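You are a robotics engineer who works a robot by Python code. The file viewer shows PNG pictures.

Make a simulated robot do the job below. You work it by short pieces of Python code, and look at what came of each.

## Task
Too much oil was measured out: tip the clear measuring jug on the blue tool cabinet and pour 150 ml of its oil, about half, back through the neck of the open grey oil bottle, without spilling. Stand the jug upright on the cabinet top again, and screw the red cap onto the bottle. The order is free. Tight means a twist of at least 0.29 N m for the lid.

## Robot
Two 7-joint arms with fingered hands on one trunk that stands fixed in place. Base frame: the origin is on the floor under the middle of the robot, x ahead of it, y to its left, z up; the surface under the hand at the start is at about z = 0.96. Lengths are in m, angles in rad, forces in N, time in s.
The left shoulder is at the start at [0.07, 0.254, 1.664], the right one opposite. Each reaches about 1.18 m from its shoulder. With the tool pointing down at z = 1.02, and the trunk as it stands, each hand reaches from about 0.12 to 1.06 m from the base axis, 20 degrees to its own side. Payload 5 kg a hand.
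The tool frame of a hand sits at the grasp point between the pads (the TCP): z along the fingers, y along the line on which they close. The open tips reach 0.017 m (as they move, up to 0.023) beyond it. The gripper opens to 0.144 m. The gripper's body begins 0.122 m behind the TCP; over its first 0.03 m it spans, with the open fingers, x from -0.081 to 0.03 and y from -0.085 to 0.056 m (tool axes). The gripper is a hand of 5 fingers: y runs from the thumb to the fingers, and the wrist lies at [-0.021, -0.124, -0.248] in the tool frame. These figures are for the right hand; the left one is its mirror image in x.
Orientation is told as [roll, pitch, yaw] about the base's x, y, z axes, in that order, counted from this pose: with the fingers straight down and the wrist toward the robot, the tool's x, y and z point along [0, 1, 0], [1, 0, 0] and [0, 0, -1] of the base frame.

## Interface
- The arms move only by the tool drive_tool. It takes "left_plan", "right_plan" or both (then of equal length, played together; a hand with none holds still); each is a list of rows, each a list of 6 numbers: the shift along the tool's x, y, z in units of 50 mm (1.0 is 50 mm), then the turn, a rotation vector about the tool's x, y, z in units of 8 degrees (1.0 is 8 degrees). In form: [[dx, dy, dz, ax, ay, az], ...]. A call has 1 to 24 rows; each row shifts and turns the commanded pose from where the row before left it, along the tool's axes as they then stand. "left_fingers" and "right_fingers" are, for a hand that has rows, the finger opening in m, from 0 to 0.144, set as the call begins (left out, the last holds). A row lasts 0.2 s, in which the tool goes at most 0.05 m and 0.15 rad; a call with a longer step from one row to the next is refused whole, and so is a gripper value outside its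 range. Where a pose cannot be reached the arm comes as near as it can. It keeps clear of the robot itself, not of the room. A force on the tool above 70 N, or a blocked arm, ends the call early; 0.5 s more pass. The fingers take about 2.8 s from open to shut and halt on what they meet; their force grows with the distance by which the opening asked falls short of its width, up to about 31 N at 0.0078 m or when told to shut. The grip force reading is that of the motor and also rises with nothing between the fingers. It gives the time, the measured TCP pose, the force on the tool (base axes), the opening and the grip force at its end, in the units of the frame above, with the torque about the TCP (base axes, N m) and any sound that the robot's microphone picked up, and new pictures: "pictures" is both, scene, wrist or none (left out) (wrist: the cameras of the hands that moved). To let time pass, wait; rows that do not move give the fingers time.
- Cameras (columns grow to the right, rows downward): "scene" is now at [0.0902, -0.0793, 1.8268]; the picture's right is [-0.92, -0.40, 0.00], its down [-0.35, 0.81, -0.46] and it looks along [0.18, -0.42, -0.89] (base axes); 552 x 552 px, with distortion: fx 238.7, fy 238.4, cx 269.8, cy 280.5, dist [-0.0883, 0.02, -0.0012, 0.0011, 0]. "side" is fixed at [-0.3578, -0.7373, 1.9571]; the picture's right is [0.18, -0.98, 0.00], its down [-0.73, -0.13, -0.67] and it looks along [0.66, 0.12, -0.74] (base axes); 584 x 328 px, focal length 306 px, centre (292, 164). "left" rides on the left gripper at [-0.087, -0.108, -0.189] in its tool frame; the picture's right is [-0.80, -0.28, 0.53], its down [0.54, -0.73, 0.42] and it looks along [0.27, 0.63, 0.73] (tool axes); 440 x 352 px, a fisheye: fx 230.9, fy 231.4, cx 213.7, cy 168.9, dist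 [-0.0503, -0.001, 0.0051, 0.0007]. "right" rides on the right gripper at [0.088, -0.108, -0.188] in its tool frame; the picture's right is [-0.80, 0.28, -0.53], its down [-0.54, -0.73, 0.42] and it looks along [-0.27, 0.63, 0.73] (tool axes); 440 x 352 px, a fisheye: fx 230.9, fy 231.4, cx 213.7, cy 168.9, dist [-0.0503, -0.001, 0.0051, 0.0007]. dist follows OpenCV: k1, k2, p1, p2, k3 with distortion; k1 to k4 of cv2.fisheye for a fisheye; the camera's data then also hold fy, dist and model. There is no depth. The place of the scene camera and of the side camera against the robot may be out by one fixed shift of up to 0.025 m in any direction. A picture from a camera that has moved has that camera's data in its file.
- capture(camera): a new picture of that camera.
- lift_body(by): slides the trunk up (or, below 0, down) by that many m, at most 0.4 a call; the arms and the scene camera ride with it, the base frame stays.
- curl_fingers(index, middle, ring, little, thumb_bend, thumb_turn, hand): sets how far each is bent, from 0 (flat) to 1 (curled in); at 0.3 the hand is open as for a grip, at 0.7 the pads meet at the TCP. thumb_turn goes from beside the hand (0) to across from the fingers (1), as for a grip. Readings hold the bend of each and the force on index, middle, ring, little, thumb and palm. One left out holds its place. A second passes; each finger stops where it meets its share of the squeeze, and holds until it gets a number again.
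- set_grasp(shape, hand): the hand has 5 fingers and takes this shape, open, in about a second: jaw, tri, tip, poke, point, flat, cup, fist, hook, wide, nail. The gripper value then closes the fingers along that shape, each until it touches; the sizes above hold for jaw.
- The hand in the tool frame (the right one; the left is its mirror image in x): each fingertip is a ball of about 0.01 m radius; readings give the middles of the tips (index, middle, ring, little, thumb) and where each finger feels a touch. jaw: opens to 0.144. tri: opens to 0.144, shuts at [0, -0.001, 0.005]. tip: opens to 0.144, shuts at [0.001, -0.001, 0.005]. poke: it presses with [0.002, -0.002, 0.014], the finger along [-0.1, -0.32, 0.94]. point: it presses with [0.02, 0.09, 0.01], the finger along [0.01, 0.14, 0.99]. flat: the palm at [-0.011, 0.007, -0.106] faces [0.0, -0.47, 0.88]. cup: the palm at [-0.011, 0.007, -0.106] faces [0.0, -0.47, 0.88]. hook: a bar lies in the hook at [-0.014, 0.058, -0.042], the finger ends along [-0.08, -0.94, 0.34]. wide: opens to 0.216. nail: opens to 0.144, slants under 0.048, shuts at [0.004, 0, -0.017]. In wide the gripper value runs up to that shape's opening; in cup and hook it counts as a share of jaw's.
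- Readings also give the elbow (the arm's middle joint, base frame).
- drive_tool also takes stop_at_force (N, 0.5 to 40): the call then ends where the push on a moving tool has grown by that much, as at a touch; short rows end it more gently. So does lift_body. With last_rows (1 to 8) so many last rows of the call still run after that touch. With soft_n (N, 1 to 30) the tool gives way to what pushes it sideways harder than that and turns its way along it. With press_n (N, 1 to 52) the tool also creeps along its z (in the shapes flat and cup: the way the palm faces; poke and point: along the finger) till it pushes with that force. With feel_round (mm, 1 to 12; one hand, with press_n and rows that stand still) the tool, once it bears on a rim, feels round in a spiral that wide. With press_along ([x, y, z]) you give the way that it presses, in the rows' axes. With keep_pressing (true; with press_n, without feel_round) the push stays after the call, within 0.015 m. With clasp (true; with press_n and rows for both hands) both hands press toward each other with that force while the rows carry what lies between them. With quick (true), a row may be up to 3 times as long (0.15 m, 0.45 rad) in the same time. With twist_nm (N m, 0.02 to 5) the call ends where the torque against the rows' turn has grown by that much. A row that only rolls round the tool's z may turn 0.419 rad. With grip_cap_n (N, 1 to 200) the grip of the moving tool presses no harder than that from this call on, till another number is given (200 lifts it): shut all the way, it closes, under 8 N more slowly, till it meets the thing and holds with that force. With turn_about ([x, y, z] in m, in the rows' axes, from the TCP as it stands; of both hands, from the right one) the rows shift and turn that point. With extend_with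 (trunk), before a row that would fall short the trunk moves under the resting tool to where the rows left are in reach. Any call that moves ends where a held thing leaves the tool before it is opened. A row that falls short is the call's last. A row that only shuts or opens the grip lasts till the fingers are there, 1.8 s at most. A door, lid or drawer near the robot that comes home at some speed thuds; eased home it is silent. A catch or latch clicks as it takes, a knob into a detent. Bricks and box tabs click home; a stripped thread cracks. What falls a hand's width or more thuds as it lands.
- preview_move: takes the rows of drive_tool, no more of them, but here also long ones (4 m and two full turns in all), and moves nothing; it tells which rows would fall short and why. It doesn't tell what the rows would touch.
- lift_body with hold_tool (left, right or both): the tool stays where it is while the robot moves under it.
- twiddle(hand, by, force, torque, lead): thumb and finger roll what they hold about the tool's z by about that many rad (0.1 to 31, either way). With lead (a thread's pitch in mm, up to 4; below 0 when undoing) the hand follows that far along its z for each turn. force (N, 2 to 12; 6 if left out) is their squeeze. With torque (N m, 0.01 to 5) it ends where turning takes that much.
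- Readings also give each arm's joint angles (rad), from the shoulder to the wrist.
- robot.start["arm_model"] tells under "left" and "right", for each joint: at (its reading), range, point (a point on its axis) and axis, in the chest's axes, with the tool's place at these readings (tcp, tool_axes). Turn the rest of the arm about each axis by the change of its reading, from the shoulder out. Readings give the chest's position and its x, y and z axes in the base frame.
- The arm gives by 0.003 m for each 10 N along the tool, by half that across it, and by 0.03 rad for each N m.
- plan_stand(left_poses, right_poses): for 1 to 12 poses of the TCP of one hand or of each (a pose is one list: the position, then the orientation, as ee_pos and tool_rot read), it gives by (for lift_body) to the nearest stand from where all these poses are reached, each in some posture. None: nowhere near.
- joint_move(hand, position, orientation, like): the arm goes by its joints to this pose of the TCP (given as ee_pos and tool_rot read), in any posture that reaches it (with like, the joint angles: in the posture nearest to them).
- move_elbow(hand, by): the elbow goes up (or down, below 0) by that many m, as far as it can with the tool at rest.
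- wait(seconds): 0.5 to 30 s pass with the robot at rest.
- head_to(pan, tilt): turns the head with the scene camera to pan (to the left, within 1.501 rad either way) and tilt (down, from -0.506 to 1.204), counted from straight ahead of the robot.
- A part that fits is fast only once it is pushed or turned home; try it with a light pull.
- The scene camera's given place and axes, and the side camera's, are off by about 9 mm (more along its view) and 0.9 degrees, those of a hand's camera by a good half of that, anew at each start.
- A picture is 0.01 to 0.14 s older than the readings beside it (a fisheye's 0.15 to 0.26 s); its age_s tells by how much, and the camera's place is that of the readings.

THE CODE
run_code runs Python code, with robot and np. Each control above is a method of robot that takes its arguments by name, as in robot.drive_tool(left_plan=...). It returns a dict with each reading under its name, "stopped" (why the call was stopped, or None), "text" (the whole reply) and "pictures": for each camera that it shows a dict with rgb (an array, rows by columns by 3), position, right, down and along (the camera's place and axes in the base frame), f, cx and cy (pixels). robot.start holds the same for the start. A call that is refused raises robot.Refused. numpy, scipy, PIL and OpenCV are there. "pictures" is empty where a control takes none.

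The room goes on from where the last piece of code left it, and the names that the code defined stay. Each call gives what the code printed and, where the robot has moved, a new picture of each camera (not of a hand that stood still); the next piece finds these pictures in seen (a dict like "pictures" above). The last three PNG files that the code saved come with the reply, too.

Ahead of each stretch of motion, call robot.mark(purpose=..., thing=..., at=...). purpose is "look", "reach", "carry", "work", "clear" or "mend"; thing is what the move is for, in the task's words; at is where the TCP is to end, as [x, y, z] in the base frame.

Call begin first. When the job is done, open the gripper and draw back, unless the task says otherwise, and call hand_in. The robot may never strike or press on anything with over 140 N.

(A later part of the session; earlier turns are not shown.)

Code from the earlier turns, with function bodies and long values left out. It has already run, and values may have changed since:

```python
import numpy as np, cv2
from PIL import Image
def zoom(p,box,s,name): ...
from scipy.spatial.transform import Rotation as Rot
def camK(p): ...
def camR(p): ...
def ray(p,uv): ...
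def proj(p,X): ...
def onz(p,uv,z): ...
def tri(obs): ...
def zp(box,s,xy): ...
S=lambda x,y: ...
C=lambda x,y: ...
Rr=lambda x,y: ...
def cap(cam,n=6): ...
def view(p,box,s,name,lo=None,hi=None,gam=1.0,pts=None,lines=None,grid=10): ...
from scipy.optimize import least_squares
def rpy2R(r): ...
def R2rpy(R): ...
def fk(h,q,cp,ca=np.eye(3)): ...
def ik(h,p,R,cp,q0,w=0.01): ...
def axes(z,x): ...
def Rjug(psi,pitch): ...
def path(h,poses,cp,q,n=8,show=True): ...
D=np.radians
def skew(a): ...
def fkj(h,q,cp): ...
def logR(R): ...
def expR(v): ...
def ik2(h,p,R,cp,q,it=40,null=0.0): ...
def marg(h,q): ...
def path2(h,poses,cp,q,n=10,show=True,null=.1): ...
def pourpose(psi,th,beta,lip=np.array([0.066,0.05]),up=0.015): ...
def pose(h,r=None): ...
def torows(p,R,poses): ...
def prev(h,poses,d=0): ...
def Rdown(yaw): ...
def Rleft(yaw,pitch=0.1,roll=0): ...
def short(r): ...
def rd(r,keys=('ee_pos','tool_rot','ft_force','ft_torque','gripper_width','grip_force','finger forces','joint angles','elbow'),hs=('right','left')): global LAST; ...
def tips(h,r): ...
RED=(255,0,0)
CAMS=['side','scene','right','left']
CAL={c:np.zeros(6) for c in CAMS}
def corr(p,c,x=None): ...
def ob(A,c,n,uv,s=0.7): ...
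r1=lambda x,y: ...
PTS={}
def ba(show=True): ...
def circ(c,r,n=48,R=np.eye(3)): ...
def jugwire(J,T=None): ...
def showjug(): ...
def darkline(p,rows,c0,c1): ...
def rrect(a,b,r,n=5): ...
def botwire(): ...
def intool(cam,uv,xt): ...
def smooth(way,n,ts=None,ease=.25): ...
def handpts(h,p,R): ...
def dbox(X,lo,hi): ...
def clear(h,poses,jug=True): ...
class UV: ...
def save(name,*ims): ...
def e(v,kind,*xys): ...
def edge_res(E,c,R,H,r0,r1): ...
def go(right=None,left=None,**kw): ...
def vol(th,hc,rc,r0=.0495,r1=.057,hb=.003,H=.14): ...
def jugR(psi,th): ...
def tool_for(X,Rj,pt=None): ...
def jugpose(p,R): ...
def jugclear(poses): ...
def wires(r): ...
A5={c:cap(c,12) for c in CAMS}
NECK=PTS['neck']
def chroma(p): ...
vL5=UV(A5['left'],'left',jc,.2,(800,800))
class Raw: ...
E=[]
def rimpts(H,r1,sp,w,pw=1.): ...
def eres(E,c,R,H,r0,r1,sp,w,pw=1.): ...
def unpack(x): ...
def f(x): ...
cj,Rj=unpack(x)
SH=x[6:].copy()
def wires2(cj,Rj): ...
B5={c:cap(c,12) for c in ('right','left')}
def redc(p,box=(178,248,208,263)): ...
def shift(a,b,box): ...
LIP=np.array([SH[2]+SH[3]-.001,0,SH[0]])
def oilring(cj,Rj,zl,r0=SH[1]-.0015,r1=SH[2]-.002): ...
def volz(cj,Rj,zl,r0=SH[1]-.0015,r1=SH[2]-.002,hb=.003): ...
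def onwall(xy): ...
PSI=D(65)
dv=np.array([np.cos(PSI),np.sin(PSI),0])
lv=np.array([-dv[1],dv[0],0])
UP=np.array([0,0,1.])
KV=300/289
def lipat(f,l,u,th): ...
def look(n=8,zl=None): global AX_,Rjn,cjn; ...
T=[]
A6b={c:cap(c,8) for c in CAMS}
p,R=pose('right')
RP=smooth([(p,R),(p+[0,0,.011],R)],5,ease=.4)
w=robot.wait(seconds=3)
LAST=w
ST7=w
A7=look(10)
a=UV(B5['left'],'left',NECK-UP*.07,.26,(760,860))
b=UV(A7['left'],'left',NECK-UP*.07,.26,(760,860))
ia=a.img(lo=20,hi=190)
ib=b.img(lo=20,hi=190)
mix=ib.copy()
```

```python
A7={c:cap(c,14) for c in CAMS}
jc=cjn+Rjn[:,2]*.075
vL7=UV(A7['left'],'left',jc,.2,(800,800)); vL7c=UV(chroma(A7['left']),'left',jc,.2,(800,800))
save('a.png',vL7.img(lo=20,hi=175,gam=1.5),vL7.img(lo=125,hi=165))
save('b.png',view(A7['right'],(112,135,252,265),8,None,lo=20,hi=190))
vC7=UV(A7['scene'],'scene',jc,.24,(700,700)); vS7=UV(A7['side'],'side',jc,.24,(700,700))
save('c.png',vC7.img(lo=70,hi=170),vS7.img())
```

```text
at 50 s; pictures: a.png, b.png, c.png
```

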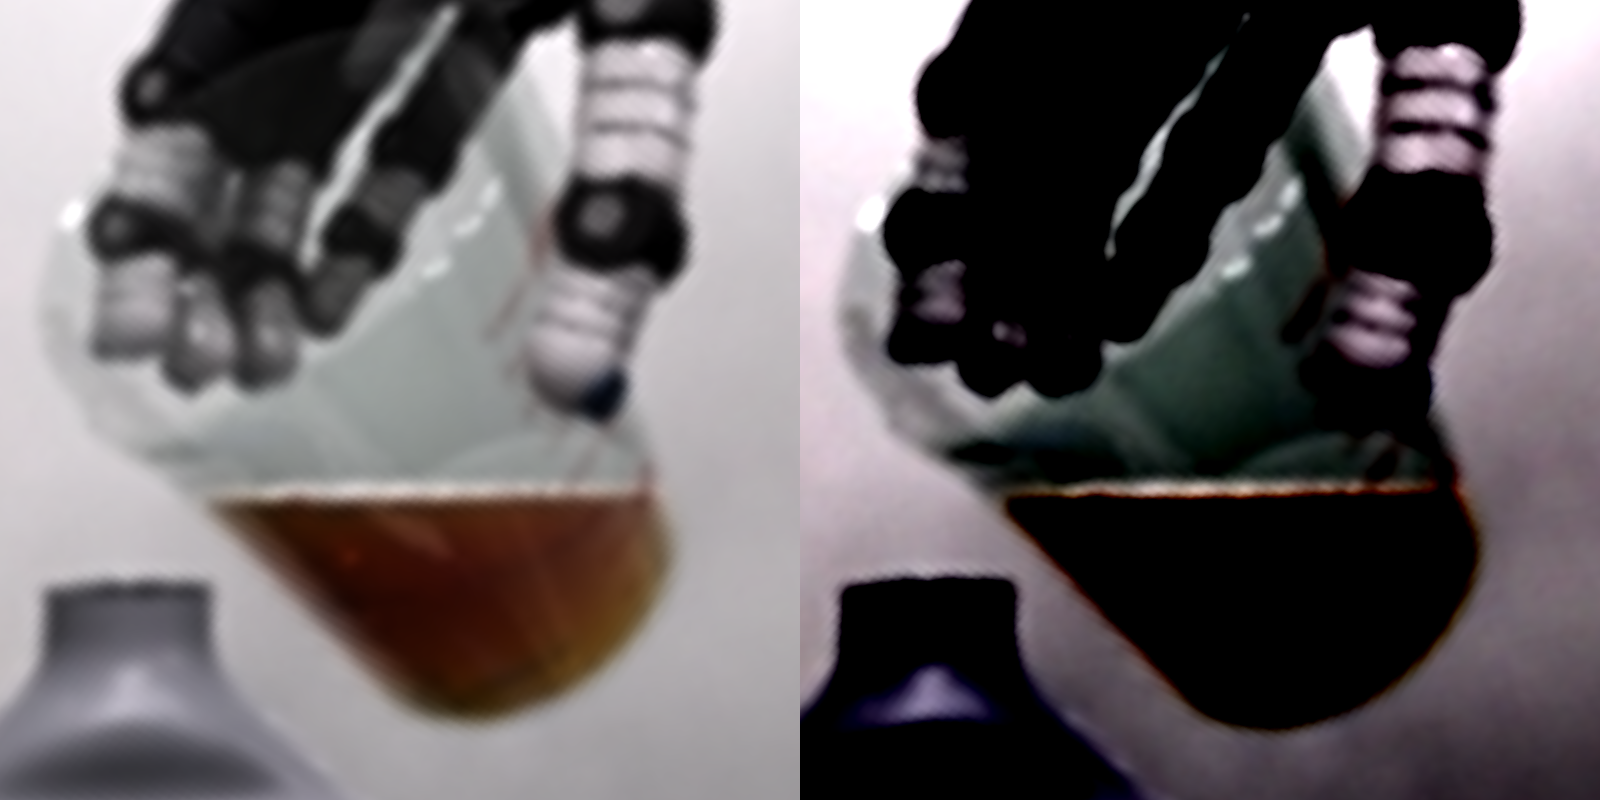

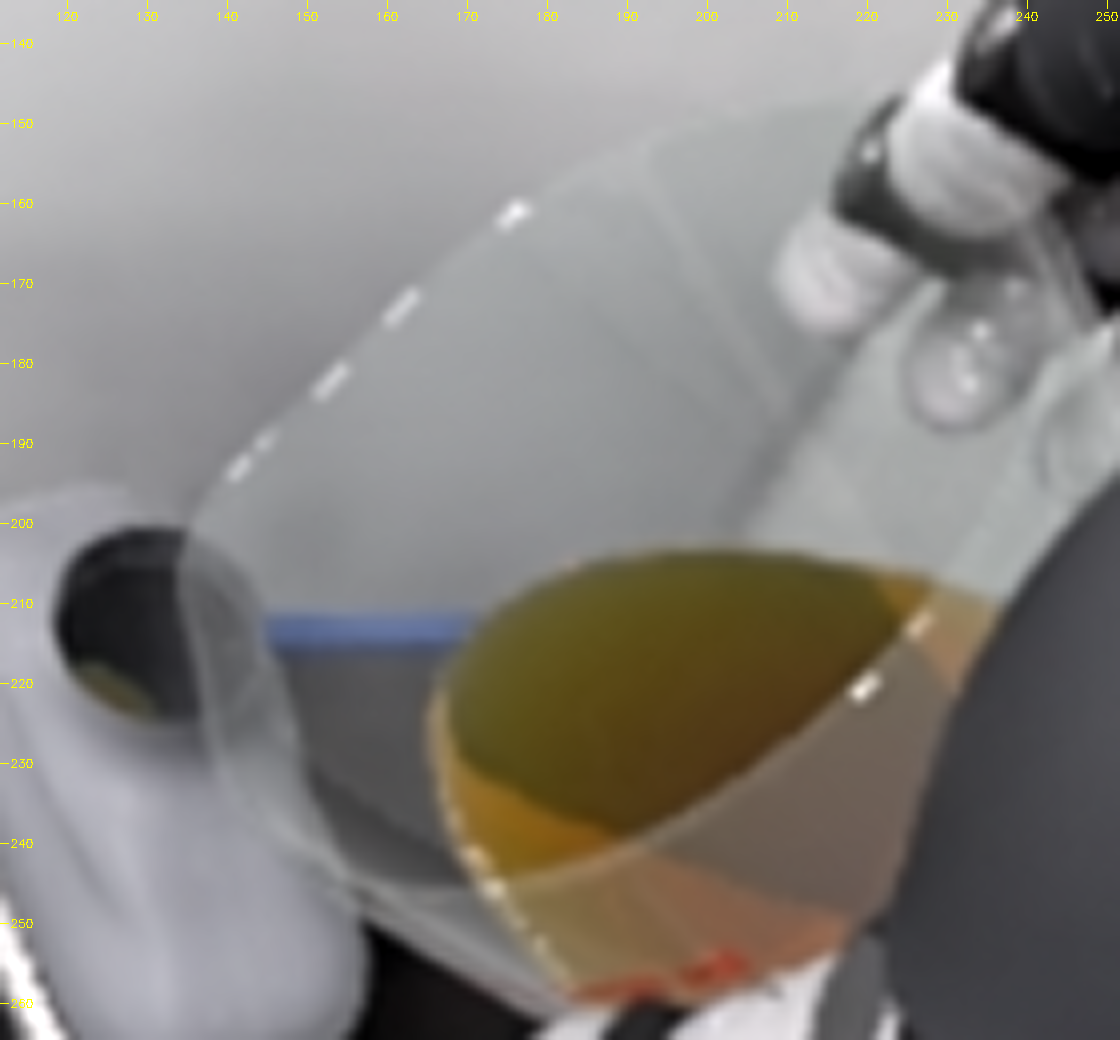

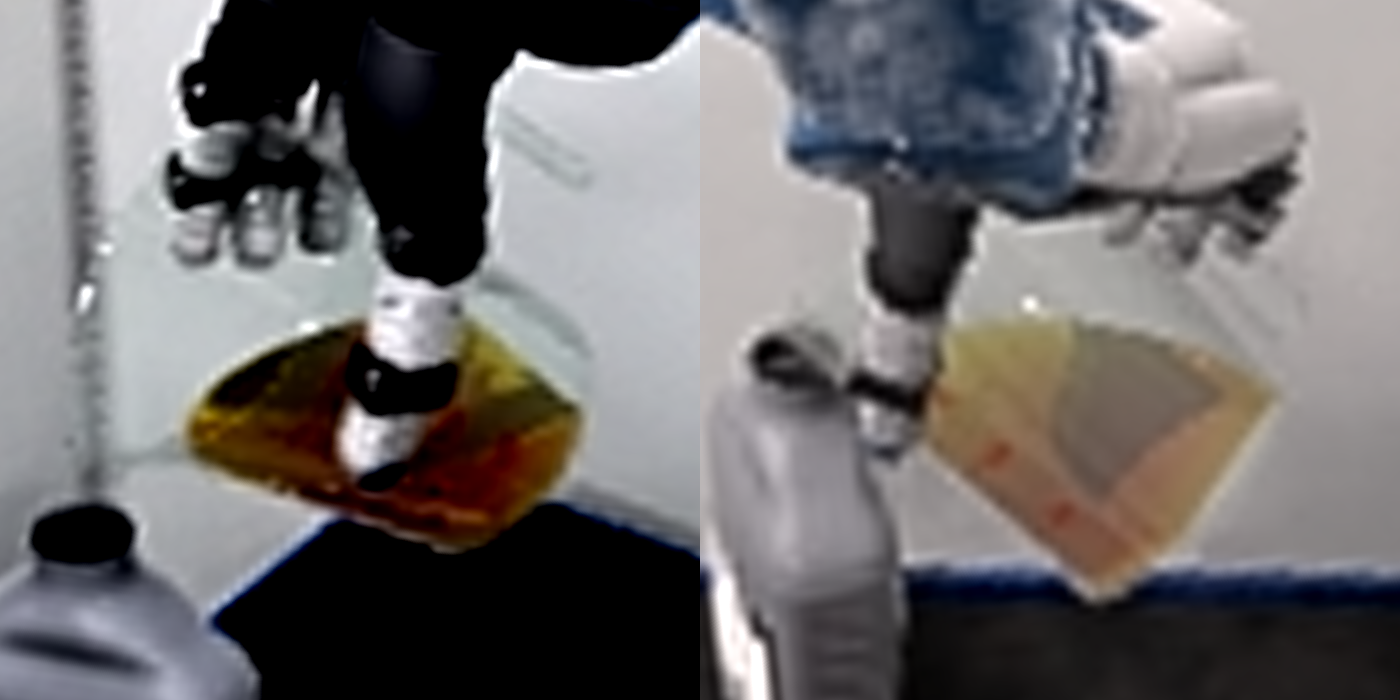

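```python
E5=list(E); E=[]
e(Raw(A7['right'],'right'),'rim',(134.2,207),(135.4,200.7),(141.3,193),(152.8,182.2),(161.7,172.8),(175.7,161.2),(190,153.3),(205,148.5),(215,147.7),(136.3,220),(139.2,232),(146,240),(155,244.5),(166,246),(180,244),(195,238),(208,229.5),(219.7,220.6),(226,212.7),(233,202))
e(vL7,'rim',(43,310),(53,255),(72,215),(215,92),(280,50),(435,266),(467,226),(490,195),(330,360),(250,420),(165,463)); e(vL7,'wall',(215,512),(385,685),(665,505),(560,115)); e(vL7,'bot',(480,728),(590,680),(660,595))
e(vC7,'rim',(105,247),(87,297),(309,327),(110,465)); e(vS7,'wall',(260,470),(370,575)); e(vS7,'bot',(398,602))
E7=list(E)
ob(A7,'right','neck2',(131.3,212.8),.4); ob(A7,'left','neck2',vL7.px((130,586)),.4); ob(A7,'scene','neck2',vC7.px((84,533)),.5)
ob(A5,'left','neck',vL5.px((145,602)),.4)
ba(); NECK=PTS['neck2']
INIT=[(cj,Rj),jugpose(*pose('right',ST7))]; CAL0={c:CAL[c].copy() for c in CAMS}
def unp(x,k,H): c0,R0_=INIT[k]; R=R0_@expR(x[3:6]); return c0+R0_[:,2]*.144+x[:3]-R[:,2]*H,R
def f(x):
    sh=x[12:18]; o=[]
    for k,E_ in enumerate((E5,E7)): c,R=unp(x[6*k:6*k+6],k,sh[0]); o+=[eres(E_,c,R,*sh)/.5,x[6*k:6*k+3]/.005,x[6*k+3:6*k+6]/.08]
    return np.concatenate(o+[[(sh[0]-.142)/.002,(sh[1]-.050)/.002,(sh[5]-1)/.3]])
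s=least_squares(f,np.r_[np.zeros(12),SH],x_scale=.01,loss='soft_l1'); x=s.x; sd=np.sqrt(np.diag(np.linalg.inv(s.jac.T@s.jac)))
SH=x[12:].copy(); print(SH,sd[12:],x[6:9],np.degrees(x[9:12]),np.degrees(sd[9:12]),np.round(s.fun[len(E5)+6:len(E5)+6+len(E7)]*.5,1),sep='\n')
cj7,Rj7=unp(x[6:12],1,SH[0]); p7,R7=pose('right',ST7); JT=[R7.T@(cj7-p7),R7.T@Rj7]; LIP=np.array([SH[2]+SH[3]-.001,0,SH[0]])
lip=cj7+Rj7@LIP; print('lip',np.round(np.array([(lip-NECK)@dv,(lip-NECK)@lv,(lip-NECK)[2]])*1e3,1),'ypr',Rot.from_matrix(Rj7).as_euler('ZYX',degrees=True))
rimw=rimpts(SH[0],*SH[2:])@Rj7.T+cj7; lo_=rimw[np.argmin(rimw[:,2])]; print('lowest',np.round(np.array([(lo_-NECK)@dv,(lo_-NECK)@lv,(lo_-NECK)[2]])*1e3,1))
R0I,R1I=SH[1]-.002,SH[2]-.002
print([(z,round(volz(cj7,Rj7,z,R0I,R1I))) for z in (1.188,1.190,1.192,1.194)])
W=wires2(cj7,Rj7)+[(oilring(cj7,Rj7,1.191,R0I,R1I),(255,255,0))]; vL7=UV(A7['left'],'left',jc,.2,(800,800))
save('a.png',vL7.img(lo=20,hi=175,gam=1.2,lines=W,pts=[(lip,RED)]),view(corr(A7['right'],'right'),(115,145,229,259),7,None,lines=W,pts=[(lip,RED)])[np.r_[0:798,797,797]])
```

```text
side [ 0.0023 -0.0019 -0.0078] [-0.586  -0.1446  0.006 ]
scene [ 0.0035 -0.0106 -0.0134] [ 0.4522 -0.3255 -0.054 ]
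right [ 0.0026 -0.0035 -0.0078] [-0.4583  0.1593  0.023 ]
left [-0.0011  0.0039  0.0079] [ 0.0661 -0.1952  0.5694]
cap [ 0.4775 -0.6354  0.9832] [0.0017 0.0015 0.0023]
cla [ 0.2444 -0.5689  0.9715] [0.002  0.0021 0.0053]
clb [ 0.2454 -0.7725  0.9735] [0.002  0.0029 0.0047]
hb [ 0.3811 -0.9079  0.9935] [0.0027 0.0043 0.0043]
k1 [ 0.683  -0.5371  0.9697] [0.0043 0.0023 0.0055]
k2 [ 0.6789 -0.987   0.9736] [0.0059 0.0038 0.0047]
l_bn [ 0.529  -0.628   0.9866] [0.0046 0.0046 0.0092]
l_tf [ 0.6194 -0.5956  1.0827] [0.0023 0.003  0.0024]
l_tn [ 0.5269 -0.6282  1.0823] [0.002  0.0035 0.0023]
neck [ 0.5817 -0.6374  1.1719] [0.0017 0.0015 0.0016]
neck2 [ 0.5835 -0.6357  1.1723] [0.0017 0.0017 0.0018]
spout [ 0.5361 -0.859   1.107 ] [0.0026 0.0036 0.0026]
[('right', 'neck', [-0.2, 0.9]), ('left', 'cap', [-0.0, -1.6]), ('right', 'l_tn', [-0.6, 1.0])]
[0.1449 0.0473 0.0581 0.0135 0.3234 0.6977]
[0.0014 0.0007 0.0004 0.0015 0.0378 0.1428]
[ 0.0001 -0.001   0.0029]
[ 0.2403 -3.6368 -0.1787]
[0.3667 0.3227 1.4436]
[-0.1  0.2  0.5 -0.3  0.2  0.5  0.3 -0.1 -0.6 -0.3  0.5 -0.1 -0.4 -0.4 -0.2 -0.  -0.2  0.9  0.3 -0.2 -0.2  0.2  0.4 -0.6  0.6 -0.1 -0.   0.6  0.5
  1.9  1.8 -0.8 -0.9 -0.1  6.5  0.5 -0.3 -0.1 -0.1 -0.   0.3 -0.1 -0.5  0.3  0.8]
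lip [-2.4 -1.1 27.2] ypr [64.7325 51.5149  0.0796]
lowest [-1.8 -1.1 26.4]
[(1.188, 267), (1.19, 288), (1.192, 311), (1.194, 333)]
at 50 s; pictures: a.png
```

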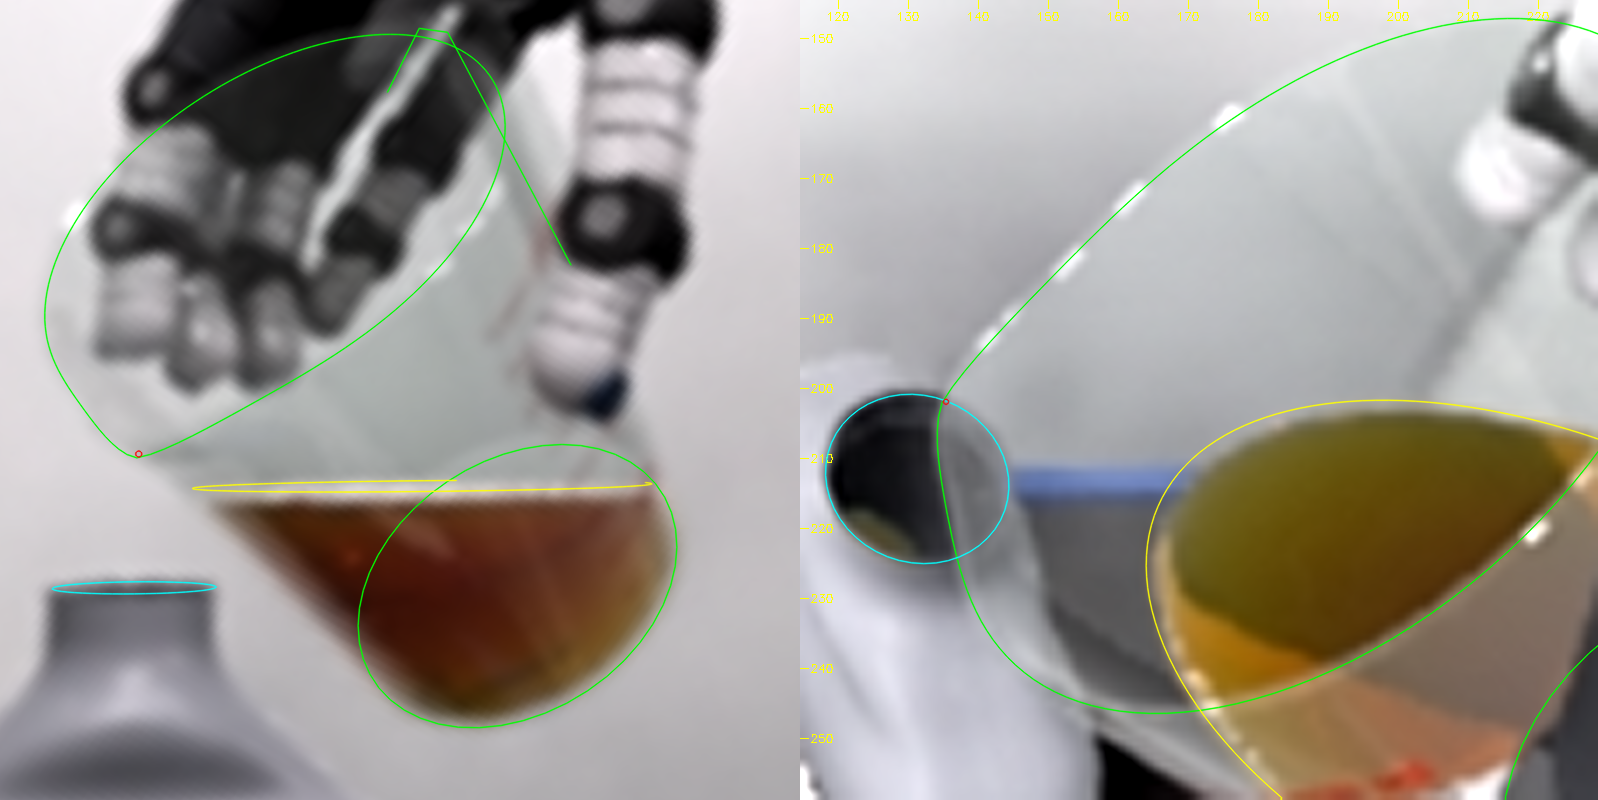

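```python
def lipnow():
    c,R=jugpose(*pose('right')); l=c+R@LIP-NECK; return l@dv,l@lv,l[2],Rot.from_matrix(R).as_euler('ZYX',degrees=True)[1]
def tipto(f,l,u,th,n,ease=.25,**kw):
    c,R=jugpose(*pose('right')); l0=c+R@LIP
    P=smooth([(l0,R),(NECK+dv*f+lv*l+UP*u,jugR(PSI,D(th)))],n,ease=ease)
    return go([tool_for(a,b) for a,b in P],**kw)
robot.mark(purpose='work',thing='pour the oil from the measuring jug into the oil bottle',at=lipat(-.006,0,.023,57)[0].tolist())
r=tipto(-.006,0.0005,.023,57,12)
A8=look(); ST8=LAST
```

```text
right miss mm [-0.4  1.   0.3] deg [0.09 0.17 0.27]
t 53.0 stopped None chest [0.0056, -0.0053, 1.5137]
right {'ee_pos': [0.5474, -0.7105, 1.2308], 'tool_rot': [0.128, -0.11, -0.494], 'ft_force': [0.6, 0.1, -4.1], 'ft_torque': [0.11, -0.03, 0.02], 'gripper_width': 0.1052, 'grip_force': 30.9, 'finger forces': [16.2, 8.1, 4.0, 0.0, 29.1, 0.1], 'joint angles': [0.068, 2.196, -0.782, 2.039, 0.49, -0.239, 1.944], 'elbow': [0.0786, -0.6487, 1.7682]}
  > right joints allow a turn about the tool's z of: [2.967, -6.283]
lip fwd,left,up [-5.3  1.8 23.3] ypr [65.5621 56.9858  0.35  ] mark [198.0163 256.3568]
at 54 s; pictures: scene, right, side, a.png, b.png
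```

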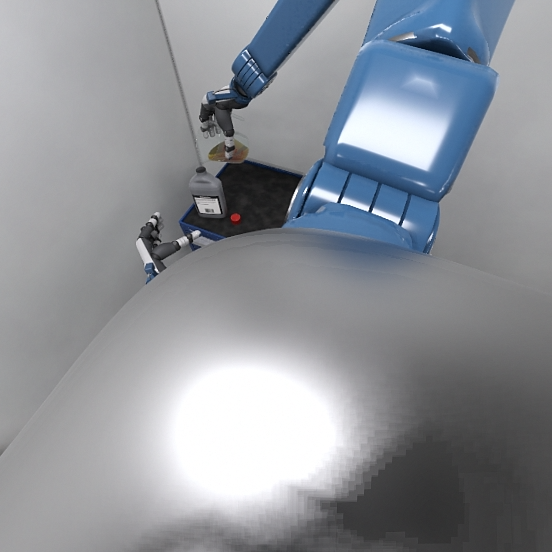

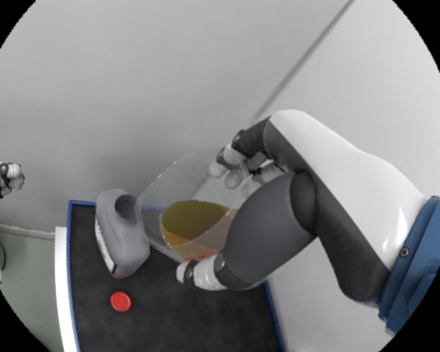

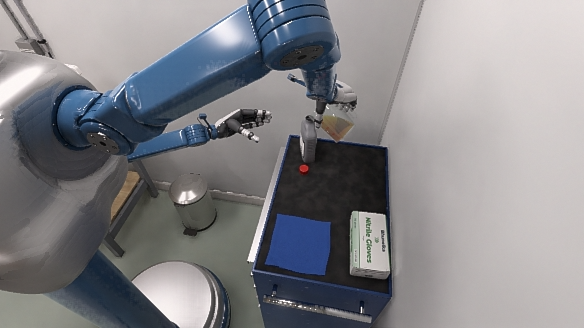

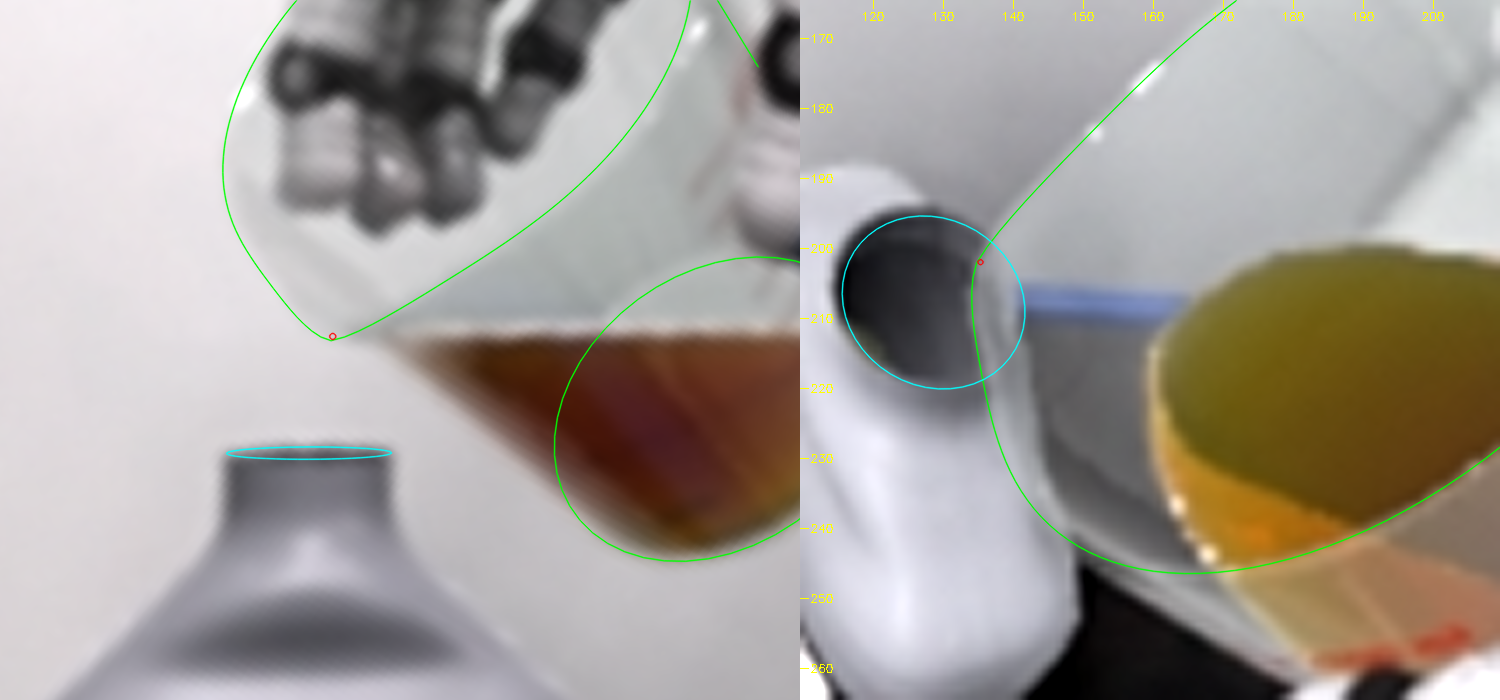

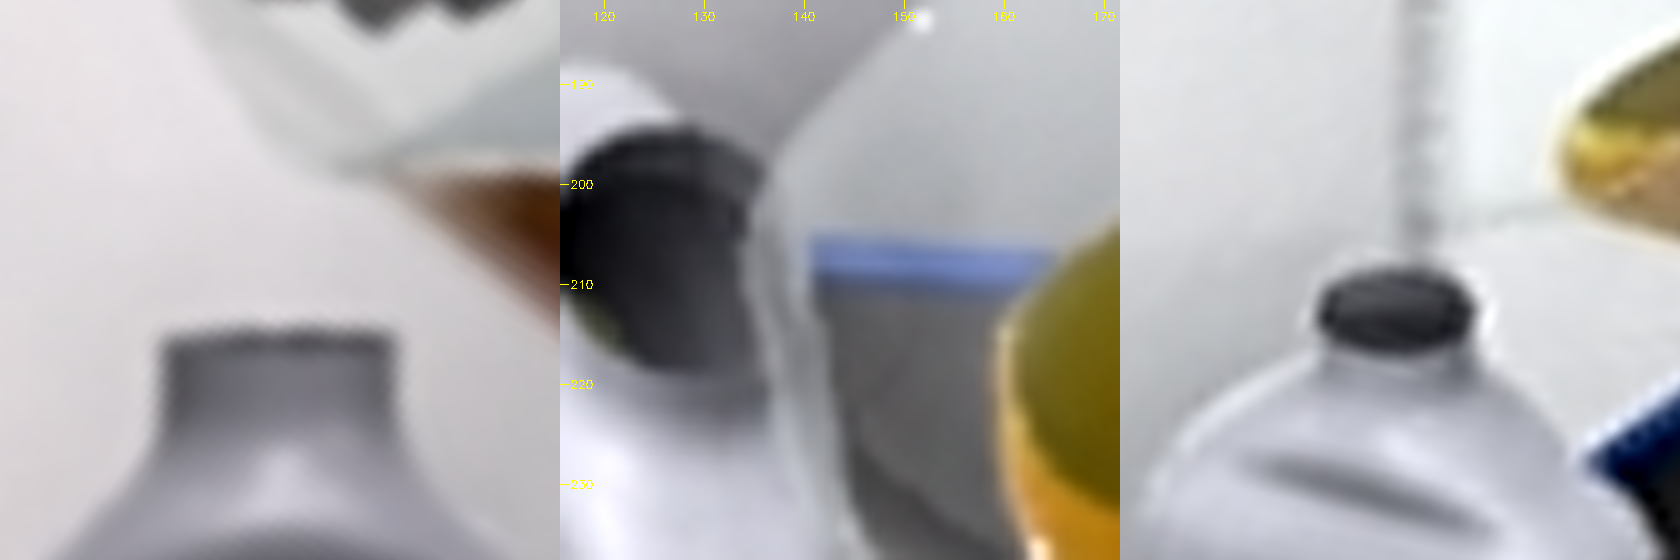

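```python
def trio(Ps):
    return np.hstack([UV(Ps['left'],'left',NECK+UP*.012,.08,(480,480)).img(lo=20,hi=175,gam=1.2),cv2.resize(view(Ps['right'],(108,172,172,236),8,None,lo=10,hi=190),(480,480)),UV(Ps['scene'],'scene',NECK+UP*.012,.12,(480,480)).img(lo=20,hi=175)])
def snap(): return {c:robot.capture(camera=c)['pictures'][c] for c in ('left','right','scene')}
r=tipto(-.006,0,.023,59.5,12,ease=.15); S1=snap()
w=robot.wait(seconds=1.5); LAST=w; print(w['right_mean force'],w['clock'],np.round(np.array(lipnow())*[1e3,1e3,1e3,1],1)); S2=snap()
Image.fromarray(np.vstack([trio(S1),trio(S2)])).save('a.png')
```

```text
right miss mm [-0.8 -1.5  0.6] deg [ 0.24 -0.13  0.01]
t 56.3 stopped None chest [0.0063, -0.0061, 1.5132]
right {'ee_pos': [0.5482, -0.7118, 1.2345], 'tool_rot': [0.089, -0.116, -0.494], 'ft_force': [-0.7, 0.1, -4.1], 'ft_torque': [0.15, -0.06, -0.01], 'gripper_width': 0.1052, 'grip_force': 31.2, 'finger forces': [16.4, 8.1, 3.9, 0.0, 29.1, 0.0], 'joint angles': [0.033, 2.218, -0.752, 2.053, 0.478, -0.274, 1.96], 'elbow': [0.0858, -0.6414, 1.78]}
  > right joints allow a turn about the tool's z of: [2.967, -6.283]
[0.17, -0.08, -4.43] 58.4 [-7.4 -0.1 23.9 59.2]
at 58 s; pictures: scene, right, side, a.png
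```

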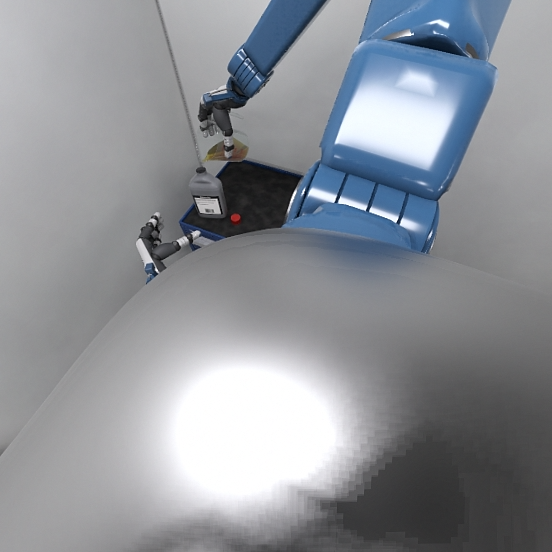

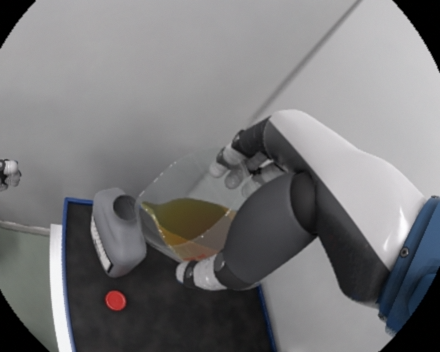

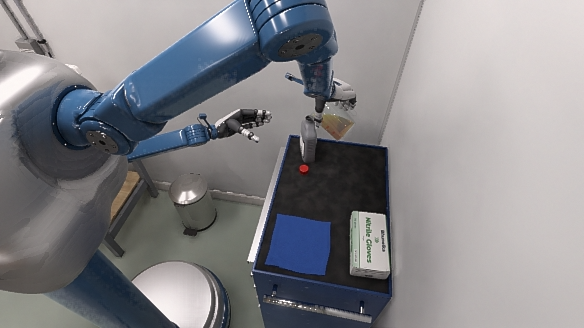

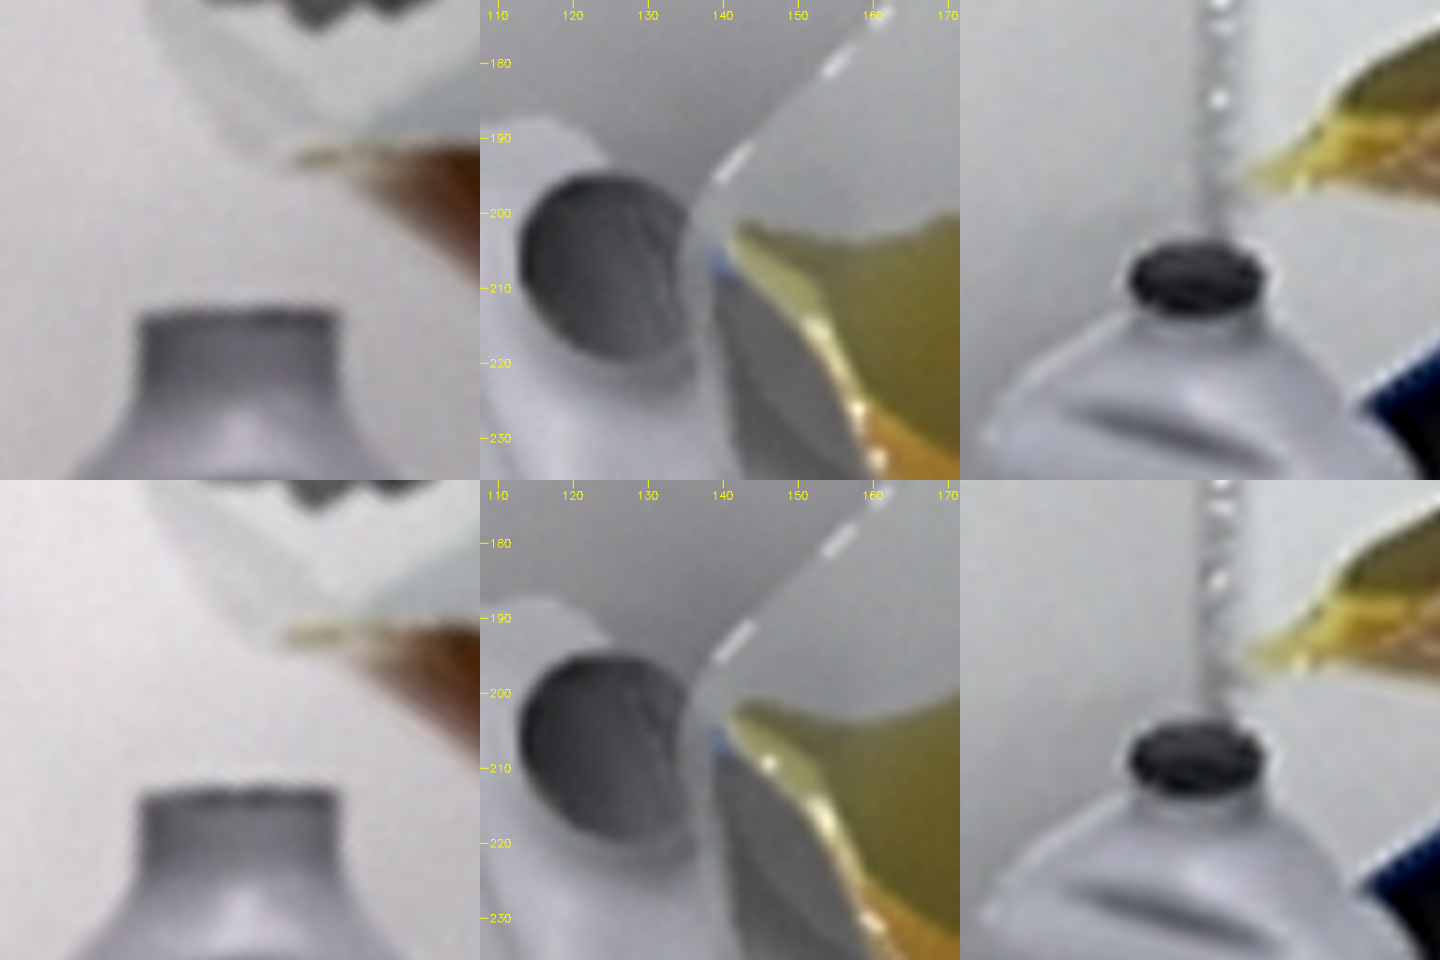

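```python
A9={c:cap(c,8) for c in ('left','right','scene')}
uL=UV(A9['left'],'left',NECK+UP*.012,.08,(480,480)); uC=UV(A9['scene'],'scene',NECK+UP*.012,.12,(480,480))
def rel(X): v=np.array(X)-NECK; return np.round(np.array([v@dv,v@lv,v[2]])*1e3,1)
X,er=tri([(uL.p,uL.px((281,160))),(corr(A9['right'],'right'),(140.7,202.3)),(uC.p,uC.px((288,177)))]); print('tongue',rel(X),er)
N,er=tri([(uL.p,uL.px((239,315))),(corr(A9['right'],'right'),(125.6,207.2)),(uC.p,uC.px((236,279)))]); print('neck',rel(N),er)
c,R=jugpose(*pose('right')); print('tongue in jug',R.T@(X-c),'lip',rel(c+R@LIP))
Image.fromarray(trio(A9)).save('a.png')
print([(z,round(volz(c,R,z,R0I,R1I))) for z in (1.194,1.196,1.198,1.2)],X[2])
```

```text
tongue [-13.   -1.3  25.7] [array([0.3, 0. ]), array([ 0.6, -0.4]), array([-0.1,  0.3])]
neck [ 1.   0.4 -0.1] [array([ 0.1, -0.2]), array([ 0.1, -0.3]), array([0.1, 0.2])]
tongue in jug [ 0.0663 -0.0012  0.1411] lip [-7.4 -0.1 23.9]
[(1.194, 209), (1.196, 230), (1.198, 252), (1.2, 274)] 1.197951135052053
at 58 s; pictures: a.png
```

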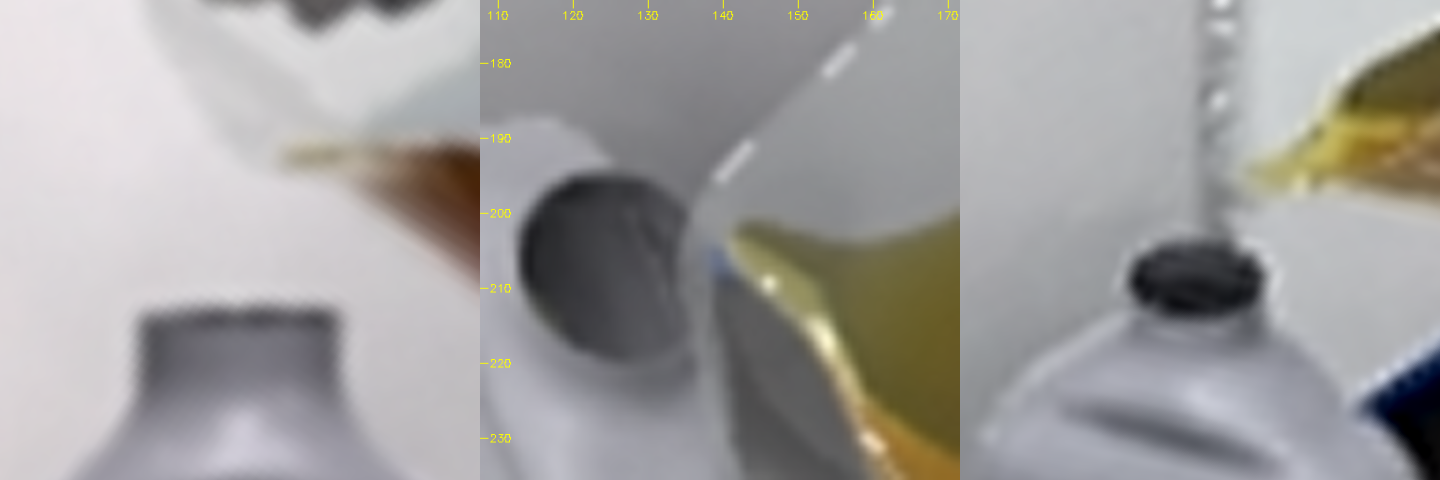

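```python
def tippath(keys,ease=.2):
    c,R=jugpose(*pose('right')); cur=(c+R@LIP,R); P=[]
    for f,l,u,th,n in keys:
        nx=(NECK+dv*f+lv*l+UP*u,jugR(PSI,D(th))); P+=smooth([cur,nx],n,ease=ease); cur=nx
    return [tool_for(a,b) for a,b in P]
robot.mark(purpose='work',thing='pour the oil from the measuring jug into the oil bottle',at=lipat(-.0015,.0015,.0235,61)[0].tolist())
r=go(tippath([(-.0015,.0015,.0235,59.4,4),(-.0015,.0015,.0235,61,8)])); S1=snap()
w=robot.wait(seconds=1.0); LAST=w; print(w['right_mean force'],w['clock'],np.round(np.array(lipnow())*[1e3,1e3,1e3,1],1)); S2=snap()
Image.fromarray(np.vstack([trio(S1),trio(S2)])).save('a.png')
```

```text
right miss mm [-0.2  1.5  0.2] deg [-0.03  0.04  0.09]
t 61.1 stopped None chest [0.0064, -0.0062, 1.5132]
right {'ee_pos': [0.5497, -0.7031, 1.2366], 'tool_rot': [0.057, -0.117, -0.489], 'ft_force': [0.6, 0.0, -5.1], 'ft_torque': [0.15, -0.08, 0.02], 'gripper_width': 0.1052, 'grip_force': 31.3, 'finger forces': [16.7, 8.0, 3.8, 0.0, 29.0, 0.1], 'joint angles': [0.01, 2.234, -0.723, 2.077, 0.489, -0.318, 1.955], 'elbow': [0.091, -0.6364, 1.7845]}
  > right joints allow a turn about the tool's z of: [2.967, -6.283]
[-0.17, 0.06, -3.95] 62.9 [ 0.1  2.6 23.5 61. ]
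at 64 s; pictures: scene, right, side, a.png
```

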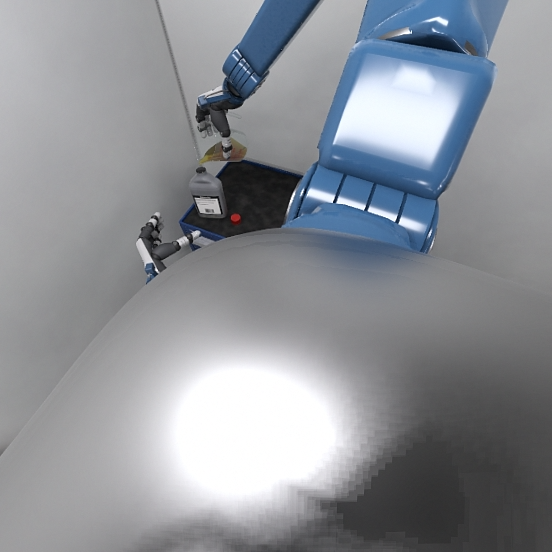

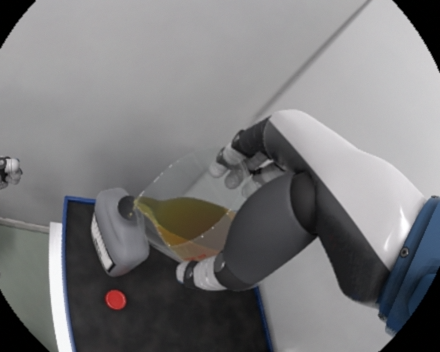

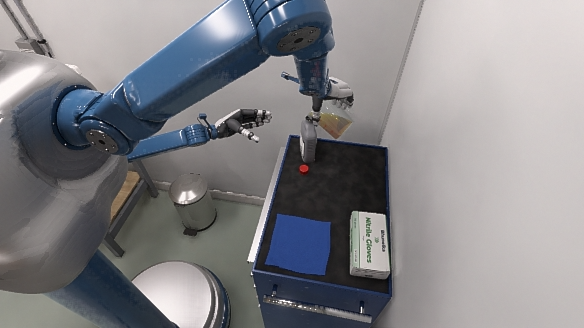

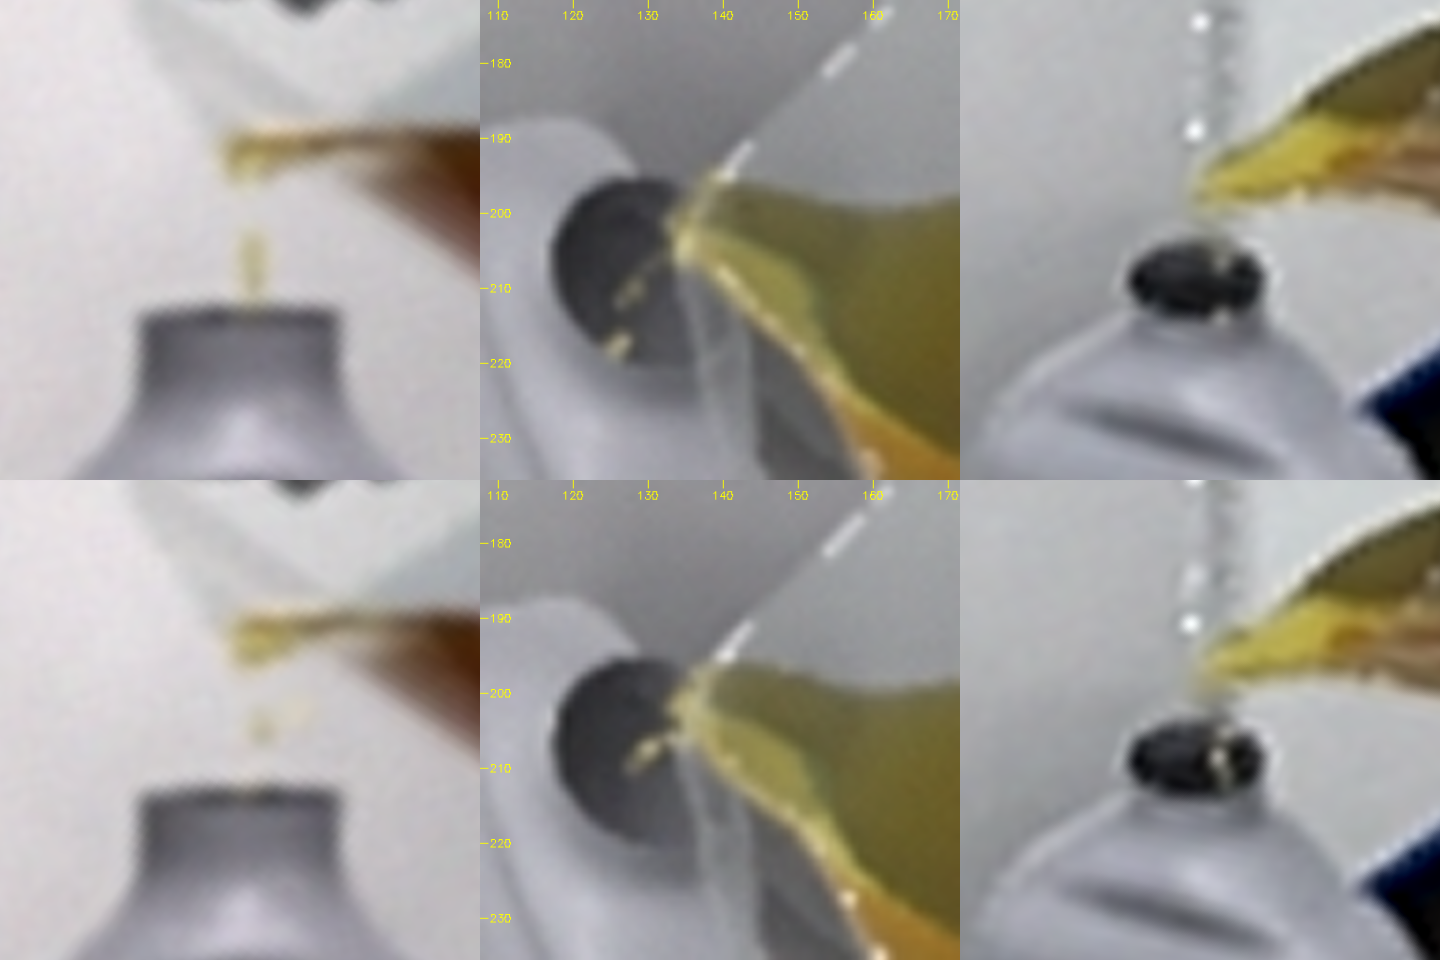

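```python
f_,l_,u_,th_=lipnow(); print(np.round([f_*1e3,l_*1e3,u_*1e3,th_],1))
robot.mark(purpose='work',thing='pour the oil from the measuring jug into the oil bottle',at=lipat(0,.002,.023,64)[0].tolist())
r=go(tippath([(0,.002,.023,64,24)],ease=.05),pictures='both'); S1=dict(r['pictures']); S1.update(left=robot.capture(camera='left')['pictures']['left'])
w=robot.wait(seconds=2.0); LAST=w; print(w['right_mean force'],w['clock'],np.round(np.array(lipnow())*[1e3,1e3,1e3,1],1)); S2=snap()
Image.fromarray(np.vstack([trio(S1),trio(S2)])).save('a.png')
```

```text
[ 0.1  2.6 23.5 61. ]
right miss mm [-0.7 -1.7 -0.1] deg [-0.31  0.17 -0.48]
t 69.2 stopped None chest [0.0068, -0.0058, 1.5135]
right {'ee_pos': [0.5504, -0.7027, 1.2396], 'tool_rot': [-0.001, -0.12, -0.492], 'ft_force': [0.4, 0.9, -4.5], 'ft_torque': [0.11, -0.05, 0.04], 'gripper_width': 0.1036, 'grip_force': 30.4, 'finger forces': [16.7, 8.2, 3.8, 0.0, 29.6, 0.1], 'joint angles': [-0.038, 2.264, -0.682, 2.096, 0.497, -0.374, 1.96], 'elbow': [0.1099, -0.6296, 1.7958]}
  > right joints allow a turn about the tool's z of: [2.967, -6.283]
[0.08, 0.11, -3.84] 71.7 [-2.3  1.6 22.6 64.3]
at 73 s; pictures: scene, right, side, a.png
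```

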